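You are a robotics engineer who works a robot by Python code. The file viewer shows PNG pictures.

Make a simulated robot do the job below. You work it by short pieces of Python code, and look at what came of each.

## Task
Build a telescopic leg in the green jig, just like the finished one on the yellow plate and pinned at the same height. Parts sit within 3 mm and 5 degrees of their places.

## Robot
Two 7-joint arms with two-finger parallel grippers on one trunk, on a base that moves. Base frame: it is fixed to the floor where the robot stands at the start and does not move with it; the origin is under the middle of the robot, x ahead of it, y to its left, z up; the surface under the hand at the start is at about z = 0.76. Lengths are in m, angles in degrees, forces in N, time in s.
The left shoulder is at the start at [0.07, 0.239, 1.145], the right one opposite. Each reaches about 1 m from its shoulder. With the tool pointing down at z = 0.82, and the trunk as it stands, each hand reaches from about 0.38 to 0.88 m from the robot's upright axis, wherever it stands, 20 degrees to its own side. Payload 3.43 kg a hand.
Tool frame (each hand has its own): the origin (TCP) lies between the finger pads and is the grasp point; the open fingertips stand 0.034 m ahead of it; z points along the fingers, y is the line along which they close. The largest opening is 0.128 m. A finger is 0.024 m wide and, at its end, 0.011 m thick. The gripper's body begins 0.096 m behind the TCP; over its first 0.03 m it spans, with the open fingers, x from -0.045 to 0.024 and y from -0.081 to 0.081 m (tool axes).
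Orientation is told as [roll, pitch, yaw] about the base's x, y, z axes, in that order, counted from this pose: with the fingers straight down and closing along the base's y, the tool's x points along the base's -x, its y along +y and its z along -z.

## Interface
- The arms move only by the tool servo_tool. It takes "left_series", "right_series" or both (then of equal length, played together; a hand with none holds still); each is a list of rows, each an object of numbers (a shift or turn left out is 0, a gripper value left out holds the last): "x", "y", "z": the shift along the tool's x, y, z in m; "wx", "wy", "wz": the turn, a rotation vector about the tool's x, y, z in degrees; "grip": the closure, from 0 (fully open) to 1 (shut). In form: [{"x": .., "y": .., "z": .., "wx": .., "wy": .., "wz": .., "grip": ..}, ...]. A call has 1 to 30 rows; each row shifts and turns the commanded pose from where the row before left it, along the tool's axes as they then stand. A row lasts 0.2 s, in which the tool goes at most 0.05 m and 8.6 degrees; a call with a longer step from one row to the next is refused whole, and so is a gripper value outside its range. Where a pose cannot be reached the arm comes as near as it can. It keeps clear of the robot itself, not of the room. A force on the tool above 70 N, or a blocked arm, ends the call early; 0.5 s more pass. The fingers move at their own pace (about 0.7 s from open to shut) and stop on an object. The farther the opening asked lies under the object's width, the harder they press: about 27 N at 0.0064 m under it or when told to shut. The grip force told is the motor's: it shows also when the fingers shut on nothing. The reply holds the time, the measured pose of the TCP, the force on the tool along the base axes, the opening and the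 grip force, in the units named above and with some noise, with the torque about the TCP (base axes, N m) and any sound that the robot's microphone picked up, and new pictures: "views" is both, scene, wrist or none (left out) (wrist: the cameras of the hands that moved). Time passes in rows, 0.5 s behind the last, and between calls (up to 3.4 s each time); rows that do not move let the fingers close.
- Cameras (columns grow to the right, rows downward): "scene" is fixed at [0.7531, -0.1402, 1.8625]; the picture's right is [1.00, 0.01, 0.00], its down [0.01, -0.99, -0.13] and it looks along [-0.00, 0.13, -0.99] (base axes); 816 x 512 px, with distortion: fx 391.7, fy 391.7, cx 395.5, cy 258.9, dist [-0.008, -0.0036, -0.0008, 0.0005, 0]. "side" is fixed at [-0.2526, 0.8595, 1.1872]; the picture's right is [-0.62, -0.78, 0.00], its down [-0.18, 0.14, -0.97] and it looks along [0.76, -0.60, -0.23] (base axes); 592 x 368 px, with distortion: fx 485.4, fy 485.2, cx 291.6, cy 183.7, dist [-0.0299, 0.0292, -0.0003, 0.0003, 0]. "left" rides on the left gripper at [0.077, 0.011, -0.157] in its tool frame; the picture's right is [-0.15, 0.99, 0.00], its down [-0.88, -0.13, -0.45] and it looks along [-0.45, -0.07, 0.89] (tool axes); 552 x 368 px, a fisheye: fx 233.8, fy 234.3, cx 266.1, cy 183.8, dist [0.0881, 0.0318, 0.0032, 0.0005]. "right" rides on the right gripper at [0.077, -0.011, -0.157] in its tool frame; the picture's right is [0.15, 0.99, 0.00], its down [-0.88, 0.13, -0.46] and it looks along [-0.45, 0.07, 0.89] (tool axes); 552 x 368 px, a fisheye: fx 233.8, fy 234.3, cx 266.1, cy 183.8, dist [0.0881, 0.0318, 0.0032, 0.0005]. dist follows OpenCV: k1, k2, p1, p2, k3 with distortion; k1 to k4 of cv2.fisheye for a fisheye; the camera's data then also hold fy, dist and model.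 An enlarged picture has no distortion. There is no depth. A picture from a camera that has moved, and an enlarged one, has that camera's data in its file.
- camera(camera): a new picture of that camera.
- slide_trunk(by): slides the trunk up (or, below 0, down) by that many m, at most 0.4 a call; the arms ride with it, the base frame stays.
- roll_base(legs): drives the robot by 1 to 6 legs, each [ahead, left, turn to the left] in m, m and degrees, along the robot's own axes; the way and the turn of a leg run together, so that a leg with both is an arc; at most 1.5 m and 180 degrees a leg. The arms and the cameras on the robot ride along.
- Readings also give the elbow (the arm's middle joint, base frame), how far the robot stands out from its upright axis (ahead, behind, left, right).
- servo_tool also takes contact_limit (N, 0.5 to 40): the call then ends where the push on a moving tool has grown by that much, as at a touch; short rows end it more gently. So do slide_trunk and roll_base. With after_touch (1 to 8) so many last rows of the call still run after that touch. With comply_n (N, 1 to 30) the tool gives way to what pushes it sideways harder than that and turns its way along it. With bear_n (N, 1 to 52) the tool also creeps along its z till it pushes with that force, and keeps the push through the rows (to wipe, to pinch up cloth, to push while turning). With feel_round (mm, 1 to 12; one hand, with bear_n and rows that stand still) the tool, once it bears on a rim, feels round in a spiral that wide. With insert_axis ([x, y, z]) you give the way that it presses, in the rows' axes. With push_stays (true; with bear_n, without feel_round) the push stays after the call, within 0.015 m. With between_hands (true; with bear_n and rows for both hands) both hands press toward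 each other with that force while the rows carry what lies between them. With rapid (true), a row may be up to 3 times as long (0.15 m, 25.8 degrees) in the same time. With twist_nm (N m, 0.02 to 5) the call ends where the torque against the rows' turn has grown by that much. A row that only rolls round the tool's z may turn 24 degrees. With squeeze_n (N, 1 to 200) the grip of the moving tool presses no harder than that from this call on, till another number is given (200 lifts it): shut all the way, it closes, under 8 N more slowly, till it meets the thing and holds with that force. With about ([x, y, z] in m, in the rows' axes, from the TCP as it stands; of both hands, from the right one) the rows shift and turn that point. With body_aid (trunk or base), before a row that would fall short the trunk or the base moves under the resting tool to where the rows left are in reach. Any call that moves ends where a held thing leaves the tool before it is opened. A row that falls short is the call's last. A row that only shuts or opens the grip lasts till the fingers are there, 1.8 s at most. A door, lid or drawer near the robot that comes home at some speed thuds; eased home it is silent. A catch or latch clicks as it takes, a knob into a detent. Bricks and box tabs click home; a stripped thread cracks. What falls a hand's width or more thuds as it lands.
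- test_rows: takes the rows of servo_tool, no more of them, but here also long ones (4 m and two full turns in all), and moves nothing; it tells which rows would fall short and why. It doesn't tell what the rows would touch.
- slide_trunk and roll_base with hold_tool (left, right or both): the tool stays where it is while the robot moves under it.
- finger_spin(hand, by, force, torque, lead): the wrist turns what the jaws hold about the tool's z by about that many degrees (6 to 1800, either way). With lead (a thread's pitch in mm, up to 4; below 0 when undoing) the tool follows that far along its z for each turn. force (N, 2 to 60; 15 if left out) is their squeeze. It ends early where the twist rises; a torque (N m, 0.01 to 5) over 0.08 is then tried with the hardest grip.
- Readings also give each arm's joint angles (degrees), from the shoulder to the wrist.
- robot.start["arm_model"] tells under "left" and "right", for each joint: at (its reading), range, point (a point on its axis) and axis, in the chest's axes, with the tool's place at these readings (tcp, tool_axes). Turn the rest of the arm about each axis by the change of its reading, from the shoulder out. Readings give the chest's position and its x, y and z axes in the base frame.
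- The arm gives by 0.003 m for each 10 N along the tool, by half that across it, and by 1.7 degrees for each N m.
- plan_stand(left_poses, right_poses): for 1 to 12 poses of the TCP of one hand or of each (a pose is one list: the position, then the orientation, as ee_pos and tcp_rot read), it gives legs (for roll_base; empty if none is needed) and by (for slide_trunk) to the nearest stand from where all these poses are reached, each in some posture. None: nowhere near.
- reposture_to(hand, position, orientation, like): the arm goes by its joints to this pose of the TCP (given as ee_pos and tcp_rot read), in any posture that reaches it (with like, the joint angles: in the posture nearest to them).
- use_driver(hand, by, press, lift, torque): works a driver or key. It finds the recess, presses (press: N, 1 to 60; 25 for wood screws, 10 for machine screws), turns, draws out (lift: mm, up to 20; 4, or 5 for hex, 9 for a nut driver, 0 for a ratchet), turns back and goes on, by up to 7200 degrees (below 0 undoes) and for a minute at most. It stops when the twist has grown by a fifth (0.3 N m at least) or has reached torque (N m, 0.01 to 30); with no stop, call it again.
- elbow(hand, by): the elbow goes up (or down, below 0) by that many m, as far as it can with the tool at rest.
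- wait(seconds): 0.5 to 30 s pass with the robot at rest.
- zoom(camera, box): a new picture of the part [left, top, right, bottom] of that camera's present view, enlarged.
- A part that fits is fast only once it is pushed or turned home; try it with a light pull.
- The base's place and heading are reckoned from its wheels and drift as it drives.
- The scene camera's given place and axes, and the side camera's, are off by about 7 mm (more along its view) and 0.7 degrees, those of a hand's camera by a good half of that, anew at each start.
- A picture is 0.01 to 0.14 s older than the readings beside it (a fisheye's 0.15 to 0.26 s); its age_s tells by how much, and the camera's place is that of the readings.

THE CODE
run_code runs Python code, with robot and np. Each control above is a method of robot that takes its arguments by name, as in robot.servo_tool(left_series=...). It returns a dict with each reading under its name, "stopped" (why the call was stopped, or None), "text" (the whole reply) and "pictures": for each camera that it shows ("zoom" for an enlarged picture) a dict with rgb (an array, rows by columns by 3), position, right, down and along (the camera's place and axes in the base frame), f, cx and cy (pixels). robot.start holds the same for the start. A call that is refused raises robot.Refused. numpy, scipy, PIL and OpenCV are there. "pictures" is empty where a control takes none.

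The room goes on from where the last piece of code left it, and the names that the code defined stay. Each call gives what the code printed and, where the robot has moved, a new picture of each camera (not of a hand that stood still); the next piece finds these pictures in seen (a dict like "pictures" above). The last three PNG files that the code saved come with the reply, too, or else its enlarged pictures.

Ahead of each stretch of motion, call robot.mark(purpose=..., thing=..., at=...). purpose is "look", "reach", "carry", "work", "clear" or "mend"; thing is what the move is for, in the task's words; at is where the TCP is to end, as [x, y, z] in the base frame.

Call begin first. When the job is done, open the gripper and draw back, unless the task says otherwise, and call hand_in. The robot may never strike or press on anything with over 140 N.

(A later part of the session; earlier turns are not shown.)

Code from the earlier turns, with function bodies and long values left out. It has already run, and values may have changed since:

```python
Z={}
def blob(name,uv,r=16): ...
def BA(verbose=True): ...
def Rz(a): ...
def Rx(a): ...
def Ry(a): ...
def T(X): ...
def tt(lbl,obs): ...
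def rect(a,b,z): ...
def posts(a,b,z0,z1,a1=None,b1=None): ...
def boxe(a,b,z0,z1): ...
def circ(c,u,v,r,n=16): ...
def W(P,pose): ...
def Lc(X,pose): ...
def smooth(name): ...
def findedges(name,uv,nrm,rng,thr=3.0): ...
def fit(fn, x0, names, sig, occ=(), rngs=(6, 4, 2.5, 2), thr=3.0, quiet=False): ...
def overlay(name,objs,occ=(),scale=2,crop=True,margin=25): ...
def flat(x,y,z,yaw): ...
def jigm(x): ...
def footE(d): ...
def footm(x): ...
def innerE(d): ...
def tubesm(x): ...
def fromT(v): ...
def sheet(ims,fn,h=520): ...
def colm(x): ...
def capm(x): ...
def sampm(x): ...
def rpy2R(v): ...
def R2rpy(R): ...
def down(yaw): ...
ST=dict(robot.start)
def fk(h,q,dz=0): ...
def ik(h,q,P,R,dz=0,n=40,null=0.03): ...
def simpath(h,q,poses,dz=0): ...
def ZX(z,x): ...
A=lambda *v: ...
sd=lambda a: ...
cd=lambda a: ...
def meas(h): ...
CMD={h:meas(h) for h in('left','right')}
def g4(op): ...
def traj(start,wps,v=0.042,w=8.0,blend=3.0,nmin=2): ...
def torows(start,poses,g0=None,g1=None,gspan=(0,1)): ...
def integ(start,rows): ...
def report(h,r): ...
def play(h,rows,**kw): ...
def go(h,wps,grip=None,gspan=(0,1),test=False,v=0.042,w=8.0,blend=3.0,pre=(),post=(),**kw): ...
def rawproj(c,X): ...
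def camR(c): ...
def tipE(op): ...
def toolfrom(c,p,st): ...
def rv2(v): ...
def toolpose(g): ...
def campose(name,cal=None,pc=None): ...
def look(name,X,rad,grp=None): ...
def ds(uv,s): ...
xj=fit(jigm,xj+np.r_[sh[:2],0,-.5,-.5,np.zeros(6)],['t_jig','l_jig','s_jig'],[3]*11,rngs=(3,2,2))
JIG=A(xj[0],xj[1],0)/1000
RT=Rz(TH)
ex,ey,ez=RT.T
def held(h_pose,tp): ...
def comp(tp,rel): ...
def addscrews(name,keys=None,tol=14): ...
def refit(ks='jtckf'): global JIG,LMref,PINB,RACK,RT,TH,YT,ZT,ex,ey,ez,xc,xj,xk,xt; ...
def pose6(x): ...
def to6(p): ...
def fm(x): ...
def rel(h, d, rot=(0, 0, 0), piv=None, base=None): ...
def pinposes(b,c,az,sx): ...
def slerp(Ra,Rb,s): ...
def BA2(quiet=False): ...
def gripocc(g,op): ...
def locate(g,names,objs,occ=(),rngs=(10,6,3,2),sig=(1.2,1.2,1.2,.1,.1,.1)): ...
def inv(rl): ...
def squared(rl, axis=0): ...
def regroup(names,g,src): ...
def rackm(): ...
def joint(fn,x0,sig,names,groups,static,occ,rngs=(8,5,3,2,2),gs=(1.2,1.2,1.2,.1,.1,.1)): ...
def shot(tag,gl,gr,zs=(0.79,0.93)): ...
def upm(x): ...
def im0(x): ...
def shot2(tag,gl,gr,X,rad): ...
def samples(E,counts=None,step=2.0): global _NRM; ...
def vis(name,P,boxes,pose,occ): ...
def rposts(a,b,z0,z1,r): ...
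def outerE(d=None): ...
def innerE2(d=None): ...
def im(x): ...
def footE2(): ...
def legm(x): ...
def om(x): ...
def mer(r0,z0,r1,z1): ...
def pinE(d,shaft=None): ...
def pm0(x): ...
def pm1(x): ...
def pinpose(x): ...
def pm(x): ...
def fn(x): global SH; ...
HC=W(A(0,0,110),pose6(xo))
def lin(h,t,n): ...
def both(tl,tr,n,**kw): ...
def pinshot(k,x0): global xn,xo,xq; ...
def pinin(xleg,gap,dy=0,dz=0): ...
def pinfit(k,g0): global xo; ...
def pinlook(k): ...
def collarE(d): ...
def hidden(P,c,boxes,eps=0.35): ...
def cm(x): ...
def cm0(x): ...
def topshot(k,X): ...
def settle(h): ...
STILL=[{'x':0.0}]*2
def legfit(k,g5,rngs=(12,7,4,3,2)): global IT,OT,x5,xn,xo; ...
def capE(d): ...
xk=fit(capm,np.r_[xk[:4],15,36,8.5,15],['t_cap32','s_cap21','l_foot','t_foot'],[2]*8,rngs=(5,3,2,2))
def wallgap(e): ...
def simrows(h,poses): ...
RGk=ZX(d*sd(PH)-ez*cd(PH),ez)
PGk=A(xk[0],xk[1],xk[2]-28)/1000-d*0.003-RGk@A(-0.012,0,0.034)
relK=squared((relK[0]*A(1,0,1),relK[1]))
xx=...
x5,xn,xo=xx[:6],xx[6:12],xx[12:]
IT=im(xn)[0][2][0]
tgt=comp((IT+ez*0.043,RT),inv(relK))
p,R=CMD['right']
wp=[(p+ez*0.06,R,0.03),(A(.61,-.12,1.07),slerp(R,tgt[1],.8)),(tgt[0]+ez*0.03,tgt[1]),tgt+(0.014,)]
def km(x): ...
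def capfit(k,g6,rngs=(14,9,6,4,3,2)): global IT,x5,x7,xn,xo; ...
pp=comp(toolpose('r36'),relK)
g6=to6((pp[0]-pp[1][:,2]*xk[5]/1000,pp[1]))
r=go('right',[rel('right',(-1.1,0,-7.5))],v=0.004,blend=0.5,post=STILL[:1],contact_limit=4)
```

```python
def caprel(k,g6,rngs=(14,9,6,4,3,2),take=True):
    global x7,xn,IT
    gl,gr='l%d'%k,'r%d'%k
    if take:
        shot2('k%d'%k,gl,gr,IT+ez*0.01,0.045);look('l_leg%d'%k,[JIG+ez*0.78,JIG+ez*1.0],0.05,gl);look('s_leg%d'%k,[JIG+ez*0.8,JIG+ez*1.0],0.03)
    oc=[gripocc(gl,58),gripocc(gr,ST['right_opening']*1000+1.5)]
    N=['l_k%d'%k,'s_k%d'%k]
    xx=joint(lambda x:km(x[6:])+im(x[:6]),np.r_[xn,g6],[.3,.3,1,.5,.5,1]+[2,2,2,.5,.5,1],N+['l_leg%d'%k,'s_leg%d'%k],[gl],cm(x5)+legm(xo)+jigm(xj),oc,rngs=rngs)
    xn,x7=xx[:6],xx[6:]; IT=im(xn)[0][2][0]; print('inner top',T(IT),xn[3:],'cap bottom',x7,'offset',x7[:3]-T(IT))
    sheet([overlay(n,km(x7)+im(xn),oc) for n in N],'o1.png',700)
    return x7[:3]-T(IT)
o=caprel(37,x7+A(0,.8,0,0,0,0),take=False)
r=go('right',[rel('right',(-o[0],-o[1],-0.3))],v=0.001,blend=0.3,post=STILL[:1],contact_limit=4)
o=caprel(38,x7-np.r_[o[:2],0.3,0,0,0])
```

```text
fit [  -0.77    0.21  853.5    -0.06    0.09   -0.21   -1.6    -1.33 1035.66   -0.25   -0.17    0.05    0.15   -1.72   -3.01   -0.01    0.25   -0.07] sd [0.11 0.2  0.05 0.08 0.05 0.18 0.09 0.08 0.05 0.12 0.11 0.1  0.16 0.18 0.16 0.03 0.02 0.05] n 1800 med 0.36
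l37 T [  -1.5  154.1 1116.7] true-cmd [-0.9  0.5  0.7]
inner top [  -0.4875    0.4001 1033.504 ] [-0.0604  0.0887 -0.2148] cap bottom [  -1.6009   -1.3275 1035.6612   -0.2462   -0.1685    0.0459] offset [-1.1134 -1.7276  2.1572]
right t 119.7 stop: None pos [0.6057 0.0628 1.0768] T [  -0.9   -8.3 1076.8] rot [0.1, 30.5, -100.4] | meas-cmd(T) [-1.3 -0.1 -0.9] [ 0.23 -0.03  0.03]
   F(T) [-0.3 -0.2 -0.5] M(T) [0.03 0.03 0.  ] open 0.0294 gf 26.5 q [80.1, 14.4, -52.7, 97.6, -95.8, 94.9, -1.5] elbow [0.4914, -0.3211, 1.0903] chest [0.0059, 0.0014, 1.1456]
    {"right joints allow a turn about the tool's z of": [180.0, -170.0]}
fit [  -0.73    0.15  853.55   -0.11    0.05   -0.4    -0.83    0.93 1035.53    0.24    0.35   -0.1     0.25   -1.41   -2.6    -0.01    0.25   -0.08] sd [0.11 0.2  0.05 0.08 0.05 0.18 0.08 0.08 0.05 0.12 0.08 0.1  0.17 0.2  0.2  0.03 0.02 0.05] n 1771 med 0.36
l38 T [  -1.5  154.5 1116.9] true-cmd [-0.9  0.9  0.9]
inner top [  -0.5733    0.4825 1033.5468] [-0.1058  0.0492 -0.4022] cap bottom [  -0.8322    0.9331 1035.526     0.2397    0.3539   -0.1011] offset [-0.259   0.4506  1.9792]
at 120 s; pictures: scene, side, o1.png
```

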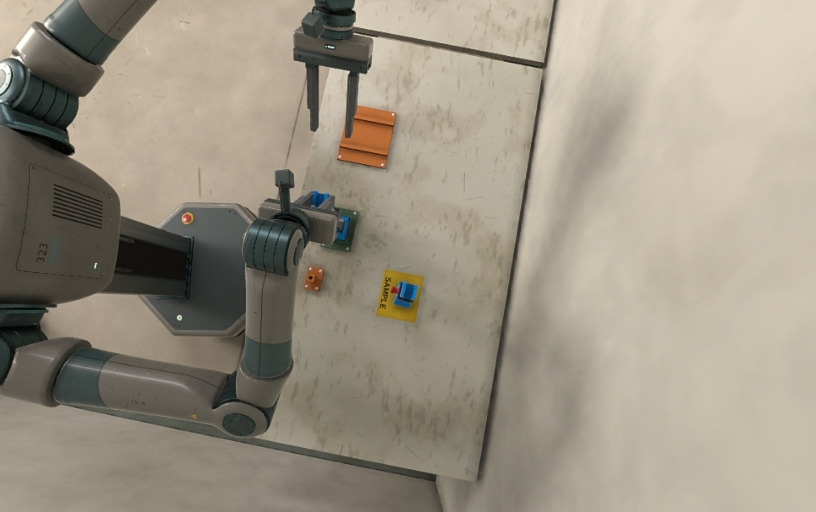

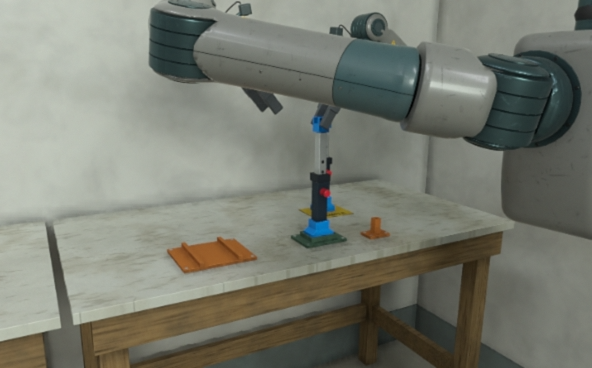

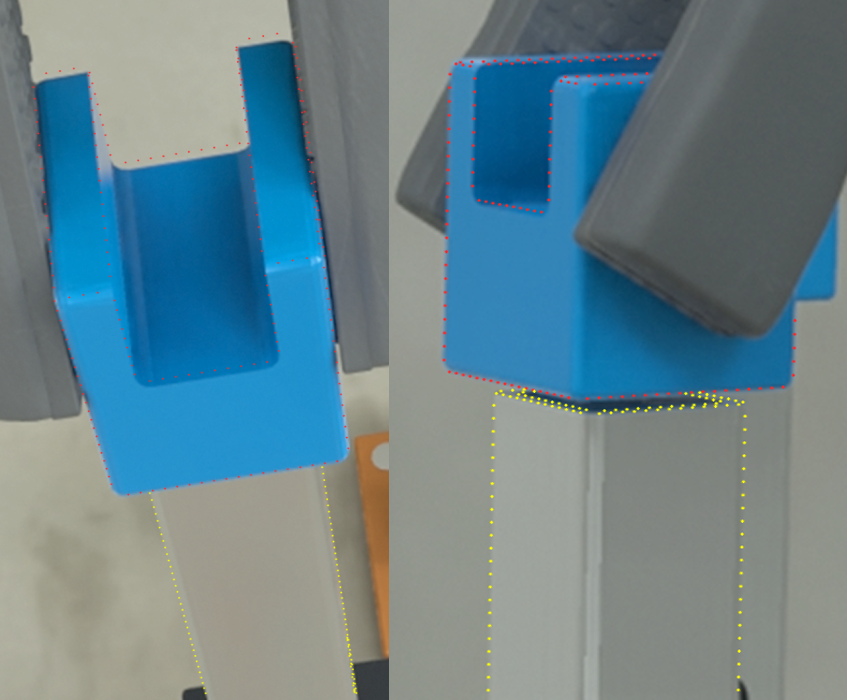

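```python
K0=CMD['right']; z0=meas('right')[0][2]
r=go('right',[rel('right',(0.3,-0.25,-1.5))+(0.0015,),rel('right',(0.3,-0.25,-5))+(0.002,),rel('right',(0.3,-0.25,-19))],v=0.004,blend=0.3,contact_limit=8,post=STILL[:1])
dz=(z0-meas('right')[0][2])*1000; print('down',dz)
o=caprel(39,x7+A(0.2,-0.3,-min(dz,16.5),0,0,0))
```

```text
right t 122.0 stop: stopped in row 8 (right hand): the force on the tool changed by as much as was asked; the commanded pose now lies on the row's line, as far along as the tool got pos [0.6058 0.0609 1.0615] T [  -0.4  -10.2 1061.5] rot [0.1, 30.5, -100.4] | meas-cmd(T) [-1.1 -1.7  2.8] [ 0.23 -0.03  0.03]
   F(T) [ 0.6 -0.3 -1.8] M(T) [-0.13  0.04 -0.03] open 0.0294 gf 26.7 q [78.7, 14.8, -53.4, 98.4, -96.8, 93.9, -1.7] elbow [0.4851, -0.3244, 1.0822] chest [0.006, 0.0013, 1.1455]
    {"right joints allow a turn about the tool's z of": [180.0, -170.0], 'heard': 'snap', 'stopped in row 8 (right hand)': "the force on the tool changed by as much as was asked; the commanded pose now lies on the row's line, as far along as the tool got"}
down 15.29999999999987
fit [  -0.56    0.49  853.83   -0.19   -0.07   -0.5    -0.97    0.98 1019.9     0.13    0.34   -0.06    0.22   -1.41   -2.97   -0.02    0.24   -0.09] sd [0.15 0.22 0.19 0.1  0.08 0.21 0.08 0.08 0.04 0.12 0.08 0.11 0.16 0.2  0.21 0.03 0.02 0.05] n 1722 med 0.37
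l39 T [  -1.3  154.4 1116.4] true-cmd [-0.8  0.8  0.4]
inner top [  -0.7897    1.0836 1033.8306] [-0.189  -0.0738 -0.5027] cap bottom [  -0.9695    0.9761 1019.9041    0.1254    0.3398   -0.0623] offset [ -0.1799  -0.1075 -13.9265]
at 122 s; pictures: scene, right, side, o1.png
```

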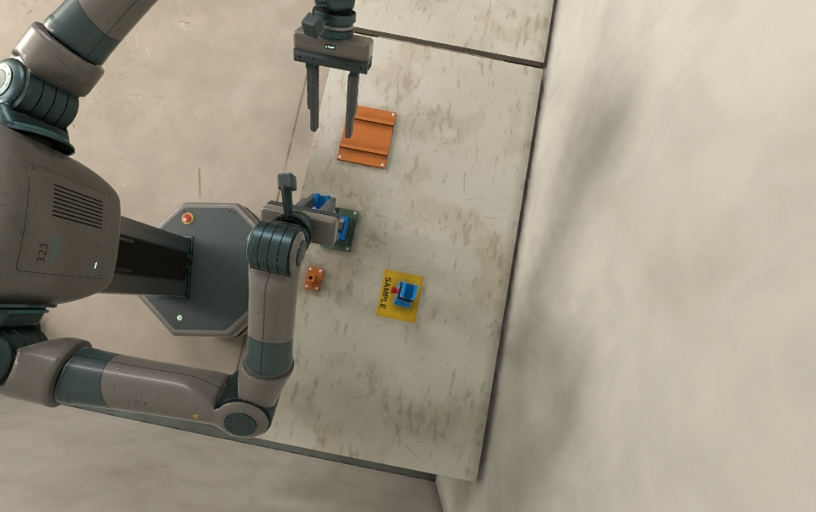

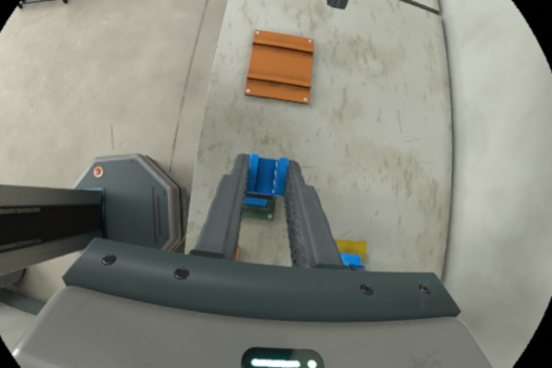

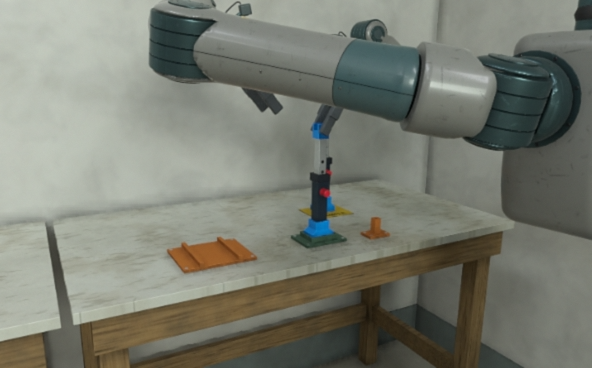

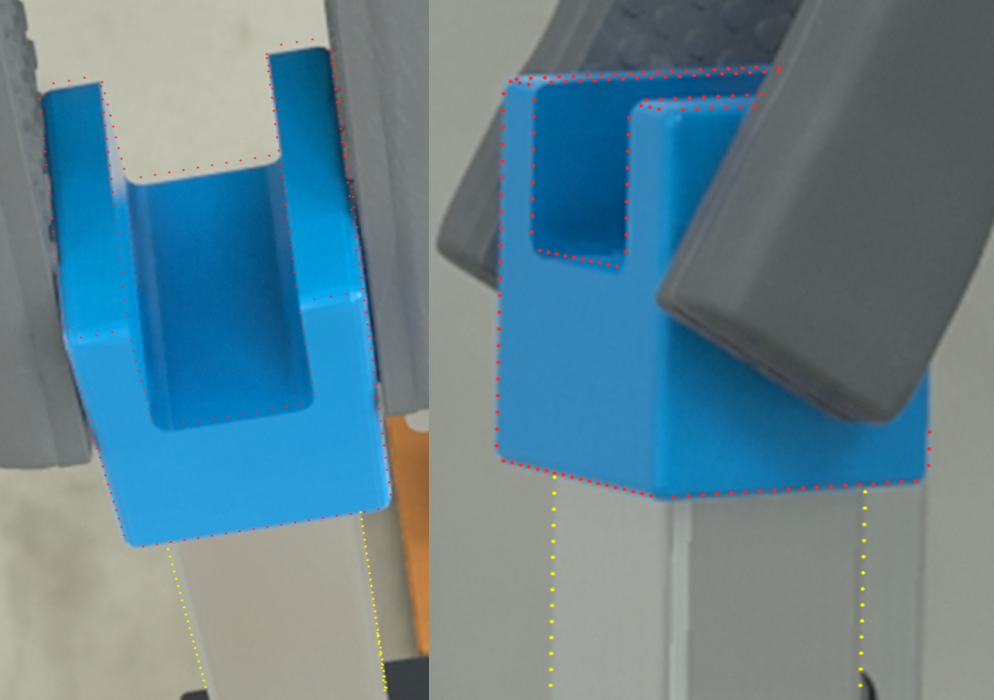

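```python
CMD['right']=(toolpose('r39')[0],K0[1])
robot.mark(purpose='work',thing='blue cap',at=list(CMD['right'][0]+ez*0.003))
r=go('right',[rel('right',(0,0,4))],v=0.002,blend=0.3,post=STILL)
xo_=xo.copy()
capfit(40,x7+A(0,0,1.5,0,0,0))
print('outer',xo,'was',xo_)
```

```text
right t 123.0 stop: None pos [0.6071 0.0624 1.0647] T [   0.6   -8.5 1064.7] rot [0.1, 30.2, -100.3] | meas-cmd(T) [ 1.8  2.4 -0.9] [-0.07 -0.03  0.13]
   F(T) [-0.1 -1.2 -5.9] M(T) [-0.21  0.05  0.  ] open 0.0294 gf 26.5 q [79.1, 14.6, -53.4, 98.1, -96.7, 94.2, -1.7] elbow [0.4868, -0.322, 1.0852] chest [0.0064, 0.0014, 1.1455]
    {'left_mean force': [0.16, 0.02, 0.14], 'right_mean force': [0.02, -0.36, -4.97], "right joints allow a turn about the tool's z of": [180.0, -170.0]}
fit [  -0.4     1.61  933.96    0.52    0.69   -0.08   -0.36    1.05  856.03   -0.37   -0.08   -0.45   -0.5     0.27  779.76   -0.41    0.25    0.12   -0.6
    0.77 1022.18   -0.71    0.      0.08   -0.19   -2.4    -1.05    0.21    0.2    -0.09   -0.62   -1.3     0.16    0.18    0.02   -0.02] sd [0.05 0.05 0.09 0.29 0.22 0.14 0.15 0.22 0.2  0.09 0.08 0.22 0.04 0.05 0.07 0.05 0.04 0.08 0.05 0.05 0.04 0.07 0.07 0.07 0.14 0.19 0.19 0.02 0.01 0.05 0.04
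 0.05 0.17 0.01 0.01 0.06] n 3118 med 0.4
l40 T [  -1.4  153.6 1118.3] true-cmd [-0.9  0.   2.3]
r40 T [  -0.5   -9.7 1064.6] true-cmd [ 0.7  1.1 -1. ]
inner top [  -0.6185    2.2286 1036.0223] [-0.3735 -0.0848 -0.4477] cap bottom [  -0.5971    0.7668 1022.1824   -0.71      0.0017    0.0833]
outer [ -0.499    0.2699 779.7591  -0.4117   0.2527   0.1198] was [ -0.5165   0.06   779.3834  -0.1577  -0.017    0.0477]
at 123 s; pictures: scene, side, o1.png, o2.png
```

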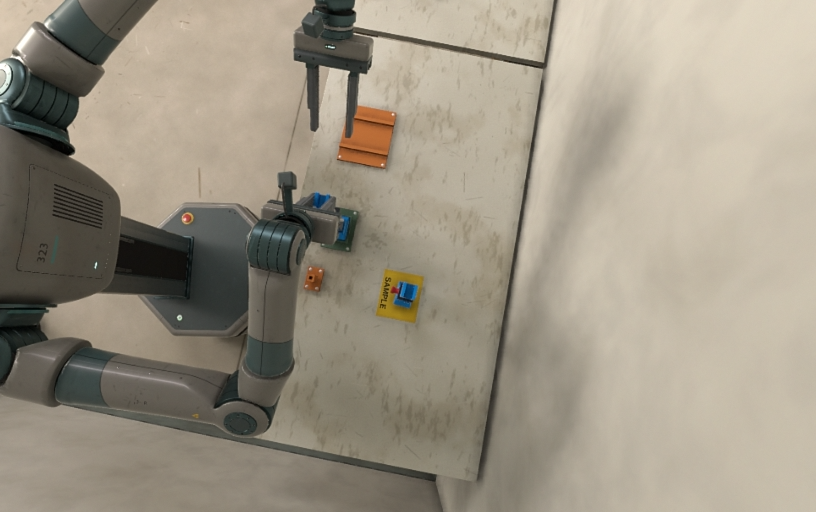

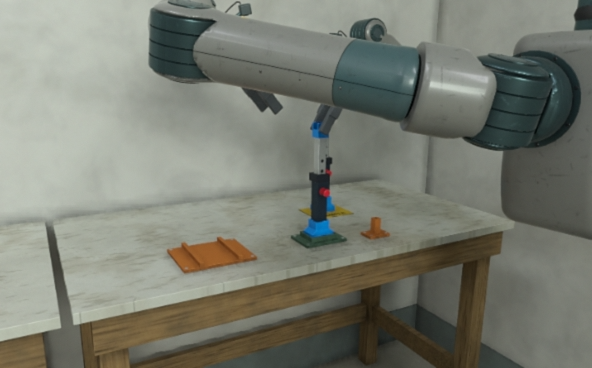

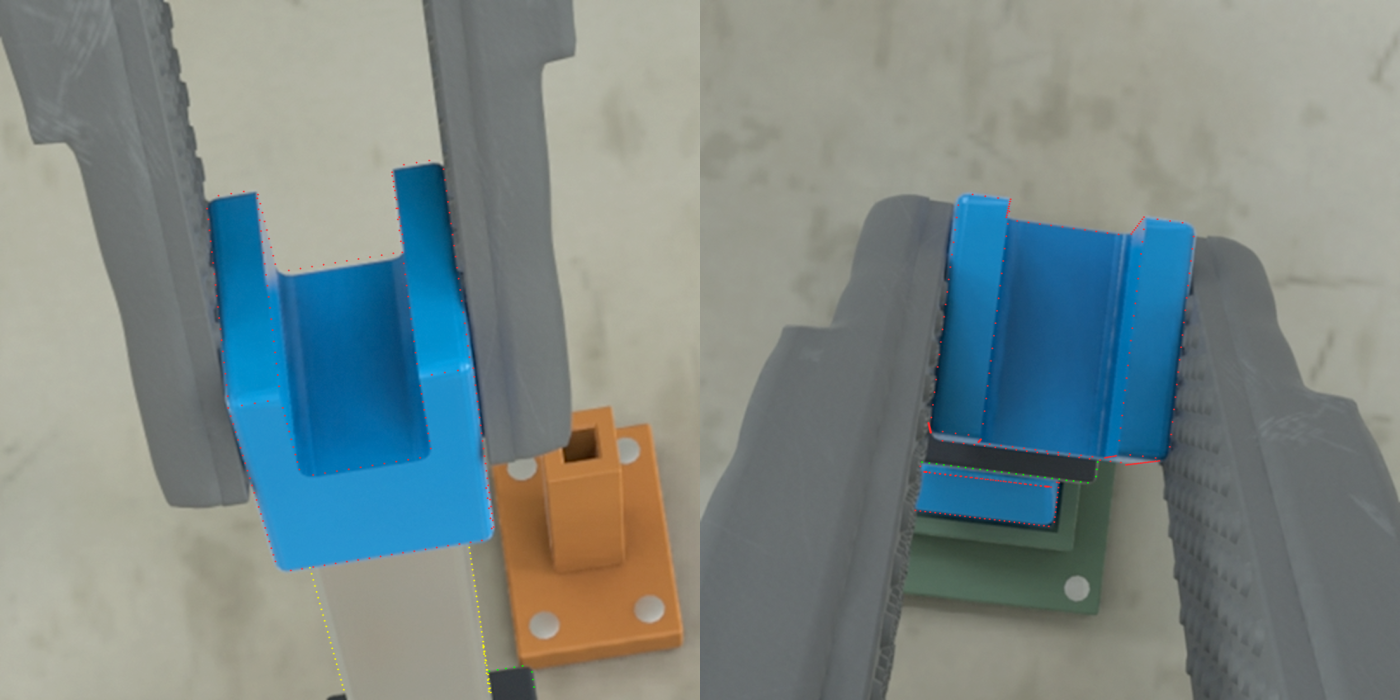

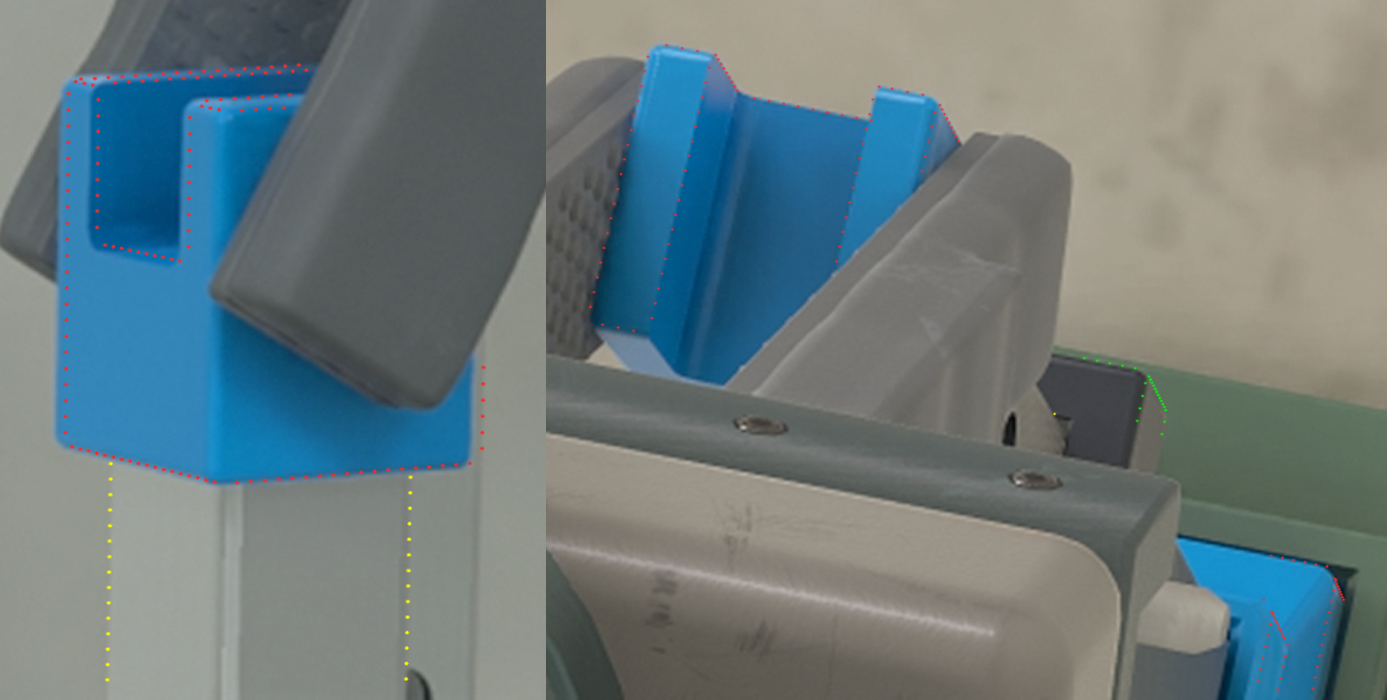

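```python
r=go('right',[rel('right',(0,0,-4.3))],v=0.0022,blend=0.3)
p,R=CMD['right']; RS=p-R[:,2]*0.07-ey*0.10-ex*0.03+ez*0.0
robot.mark(purpose='clear',thing='blue cap',at=list(RS))
r=play('right',[{'grip':g4(0.038)},{'grip':g4(0.062)}])
r=go('right',[(p-R[:,2]*0.06,R,0.022),(RS,R)],v=0.035,blend=2.5,grip=0.0,gspan=(0.35,1),post=STILL[:1])
k=41;gl,gr='l41','r41'
look('s_fin',[JIG+ez*0.78,JIG+ez*1.05],0.025);look('s_finA',[JIG+ez*0.95,JIG+ez*1.04],0.025);look('s_finB',[JIG+ez*0.89,JIG+ez*0.96],0.025);look('s_finC',JIG+ez*0.8,0.06)
look('t_fin',[JIG+ez*0.78,JIG+ez*1.05],0.055);look('l_fin',[JIG+ez*0.78,JIG+ez*1.05],0.05,gl);look('r_fin',[JIG+ez*0.78,JIG+ez*1.05],0.05,gr);look('l_finP',HC,0.045,gl);look('r_finP',HC,0.045,gr)
def full(x): return km(x[18:24])+cm(x[:6])+im(x[6:12])+legm(x[12:18])+pinin(x[12:18],*x[24:27])
sg=[1,1,1,.5,.5,1]+[.3,.3,1,.5,.5,1]+[.5,.5,1,.3,.3,1]+[2,2,2,.7,.7,1]+[2,.3,.3]
x0=np.r_[-.5,.2,933.7,0,0,0,-.6,.2,853.7,0,0,0,-.5,.2,779.4,0,0,0,-.7,.3,1019.8,0,0,0,.1,0,-.3]
xF=joint(full,x0,sg,['s_finA','s_finB','s_finC','t_fin','l_fin','r_fin','l_finP','r_finP'],[gl,gr],jigm(xj),[gripocc(gl,58),gripocc(gr,128)],rngs=(10,6,4,3,2))
look('s_sampF',[A(.791,-.109,.78),A(.791,-.109,1.05)],0.03);look('t_sampF',[A(.791,-.109,.78),A(.791,-.109,1.05)],0.07);look('l_sampF',[A(.791,-.109,.78),A(.791,-.109,1.05)],0.04,gl);look('r_sampF',[A(.791,-.109,.78),A(.791,-.109,1.05)],0.04,gr)
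xs0=x0.copy()
for i in(0,6,12,18): xs0[i:i+3]+=[211.7,-144.8,-5.4]; xs0[i+5]=-3
xS=fit(full,xs0,['s_sample_top','s_sample_mid','s_sample_bot','t_sampF','l_sampF','r_sampF'],sg,rngs=(8,6,4,3,2))
for nm,x in(('built',xF),('sample',xS)): print(nm,'collar',(x[2]-x[14]).round(1),'inner',(x[8]-x[14]).round(1),'cap',(x[20]-x[14]).round(1),'pin gap',x[24].round(1),'yaws',x[[5,11,17,23]].round(1))
sheet([np.asarray(Z['s_fin']['rgb'])[:,200:400]]+[np.asarray(Z[n]['rgb']) for n in['l_fin','r_fin']],'o1.png',700)
sheet([overlay(n,full(xF)) for n in['s_finA','s_finB','s_finC','t_fin']],'o2.png',600)
sheet([np.asarray(Z[n]['rgb']) for n in['t_fin','t_sampF']],'o3.png',500)
```

```text
right t 123.9 stop: None pos [0.6056 0.0617 1.0629] T [  -0.8   -9.4 1062.9] rot [0.1, 30.2, -100.3] | meas-cmd(T) [0.5 1.4 1.6] [-0.07 -0.03  0.13]
   F(T) [-0.2 -1.2  0.2] M(T) [-0.24  0.07  0.01] open 0.0294 gf 27.3 q [78.8, 14.7, -53.5, 98.3, -96.8, 94.0, -1.8] elbow [0.486, -0.3241, 1.0828] chest [0.0059, 0.0013, 1.1457]
    {"right joints allow a turn about the tool's z of": [180.0, -170.0]}
right t 124.9 stop: None pos [0.606  0.0617 1.0626] T [  -0.4   -9.3 1062.6] rot [0.1, 30.8, -100.3] | meas-cmd(T) [0.9 1.5 1.3] [ 0.53 -0.03  0.13]
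   F(T) [-0.6 -0.6 -0.3] M(T) [-0.02  0.01  0.  ] open 0.0624 gf 0.0 q [78.6, 14.9, -53.4, 98.4, -96.9, 93.7, -1.9] elbow [0.4842, -0.3272, 1.0826] chest [0.0059, 0.0015, 1.1456]
    {'left_mean force': [-0.03, -0.03, -0.17], 'right_mean force': [-0.08, -0.46, 0.22], "right joints allow a turn about the tool's z of": [180.0, -170.0]}
right t 127.2 stop: None pos [ 0.5521 -0.0682  1.1225] T [ -30.2 -146.8 1122.5] rot [-0.1, 30.9, -100.6] | meas-cmd(T) [ 1.2 -0.7  0.7] [ 0.63  0.14 -0.07]
   F(T) [ 0.   0.5 -0.4] M(T) [-0.01  0.02  0.01] open 0.1279 gf 0.1 q [82.2, 31.2, -47.7, 111.3, -82.3, 97.0, 0.8] elbow [0.4487, -0.4404, 1.118] chest [0.005, 0.0004, 1.1463]
    {"right joints allow a turn about the tool's z of": [170.0, -170.0]}
fit [  -0.36   -0.08  933.53    0.96    0.65   -0.18   -0.47    0.25  853.53   -0.16    0.21   -0.24   -0.57    0.2   779.29   -0.16   -0.1     0.04   -0.17
    0.61 1019.78    0.6     0.28    0.09   -0.28   -0.53   -0.27   -0.51   -1.85   -0.86    0.27    0.11   -0.08    0.74   -0.1    -0.47    0.09   -0.03
   -0.12] sd [0.03 0.03 0.04 0.12 0.1  0.09 0.08 0.14 0.07 0.07 0.04 0.13 0.03 0.04 0.04 0.04 0.03 0.05 0.05 0.07 0.04 0.13 0.09 0.11 0.04 0.06 0.06 0.11 0.16 0.15 0.02
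 0.01 0.04 0.11 0.12 0.16 0.02 0.01 0.04] n 5780 med 0.42
l41 T [  -1.5  152.6 1118.4] true-cmd [-1.  -0.9  2.4]
r41 T [ -30.  -146.1 1121.4] true-cmd [ 1.4  0.  -0.4]
fit [ 211.63 -145.15  928.15    1.11    0.78   -3.34  211.12 -144.33  849.3     0.2    -0.12   -4.99  211.03 -144.75  774.13   -0.52   -0.45   -3.93  210.8
 -145.58 1015.2    -0.22    0.47   -3.8    -0.98   -0.81    0.17] sd [0.06 0.05 0.05 0.15 0.17 0.19 0.23 0.2  0.09 0.11 0.12 0.33 0.05 0.06 0.05 0.06 0.08 0.1  0.06 0.07 0.04 0.15 0.11 0.15 0.15 0.12 0.09] n 2399 med 0.49
built collar 154.2 inner 74.2 cap 240.5 pin gap -0.3 yaws [-0.2 -0.2  0.   0.1]
sample collar 154.0 inner 75.2 cap 241.1 pin gap -1.0 yaws [-3.3 -5.  -3.9 -3.8]
at 127 s; pictures: scene, right, side, o1.png, o2.png, o3.png
```

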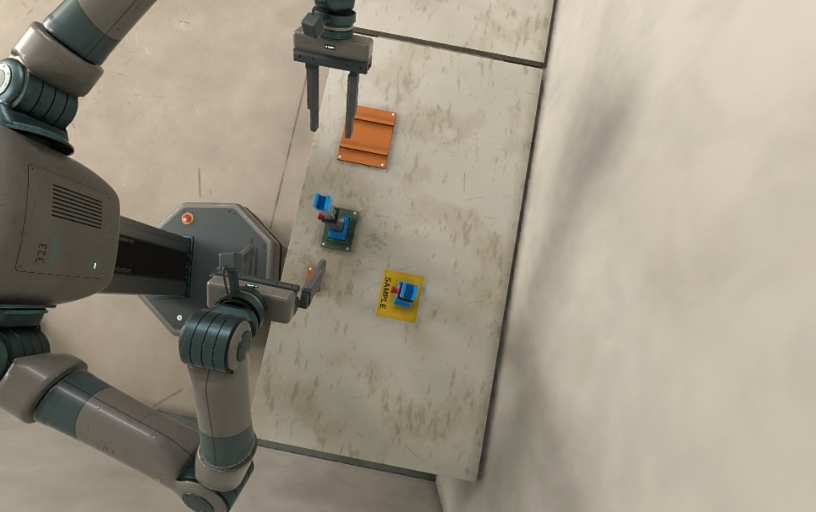

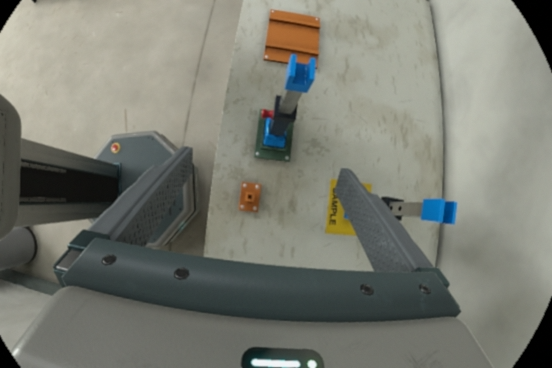

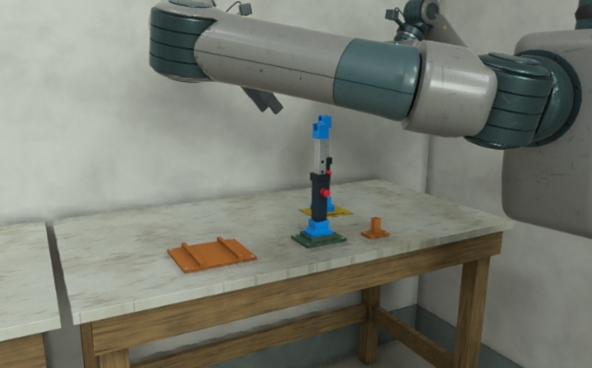

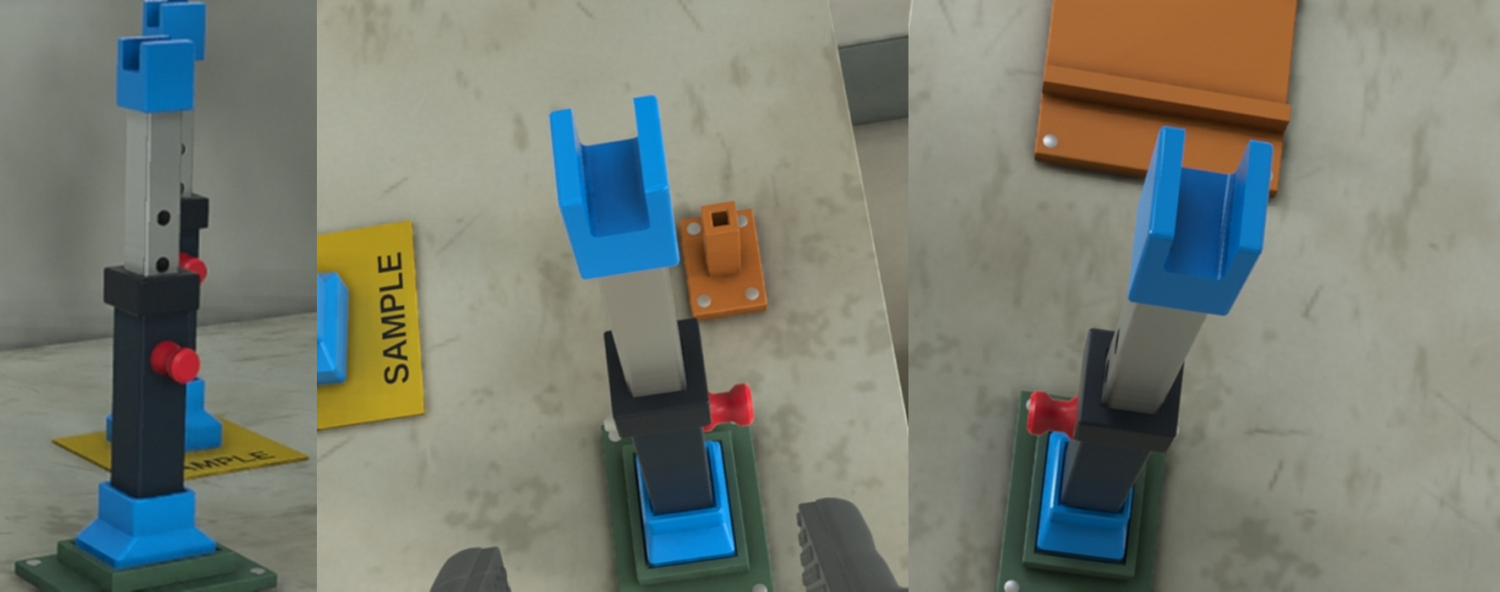

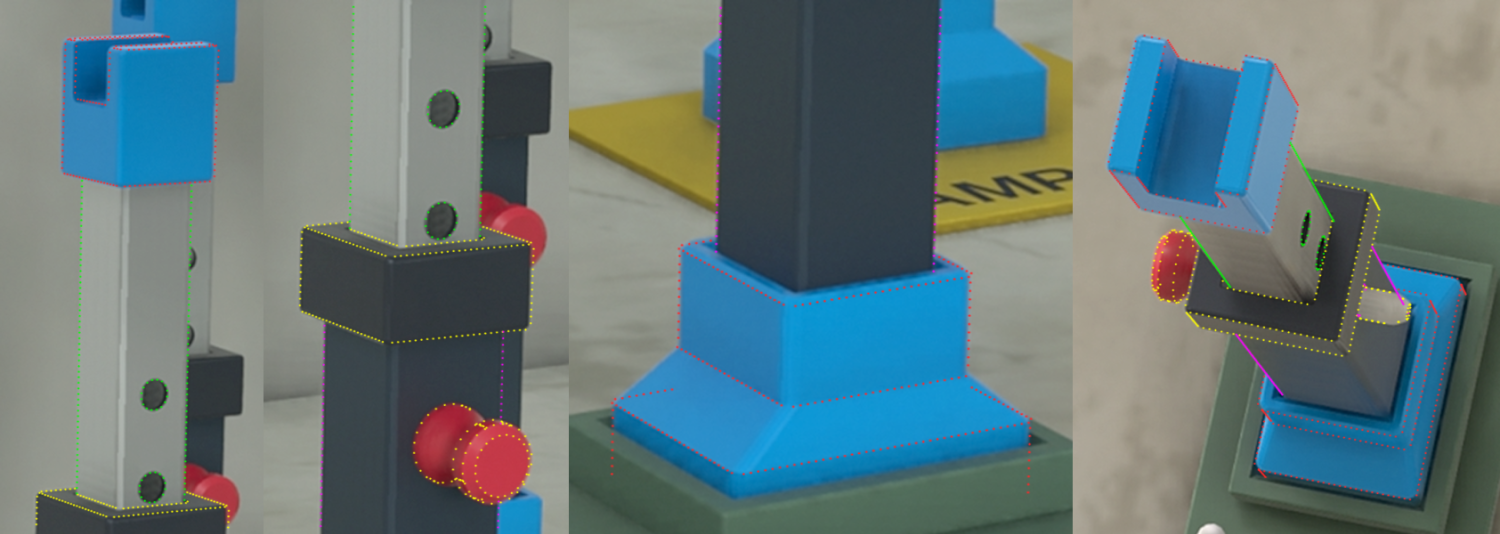

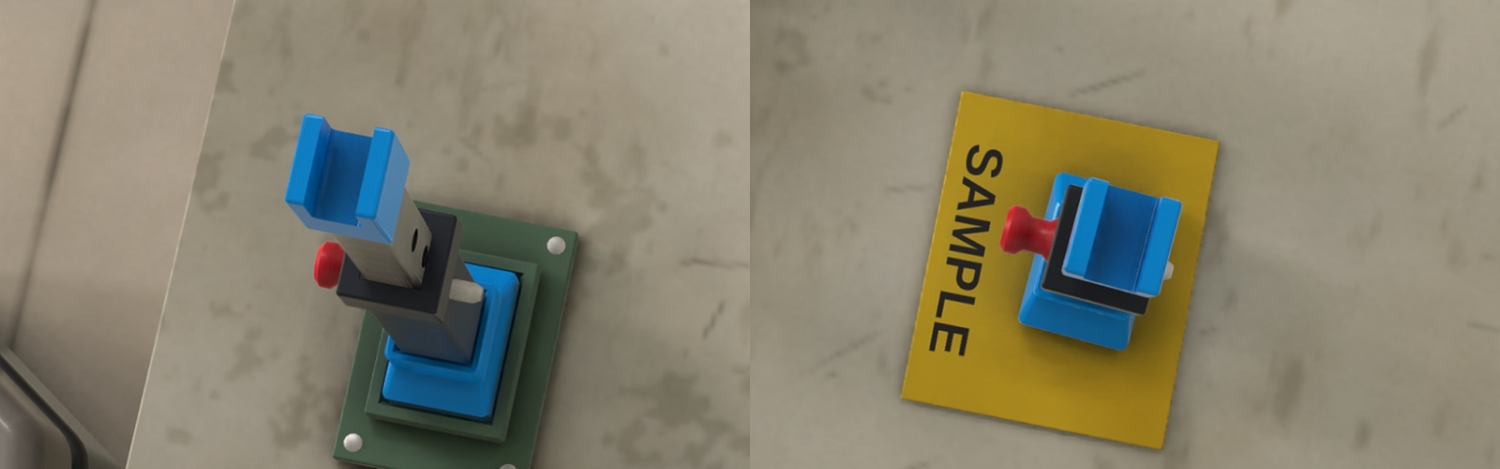

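Request:
hand_in()

```text
Handed in.
```

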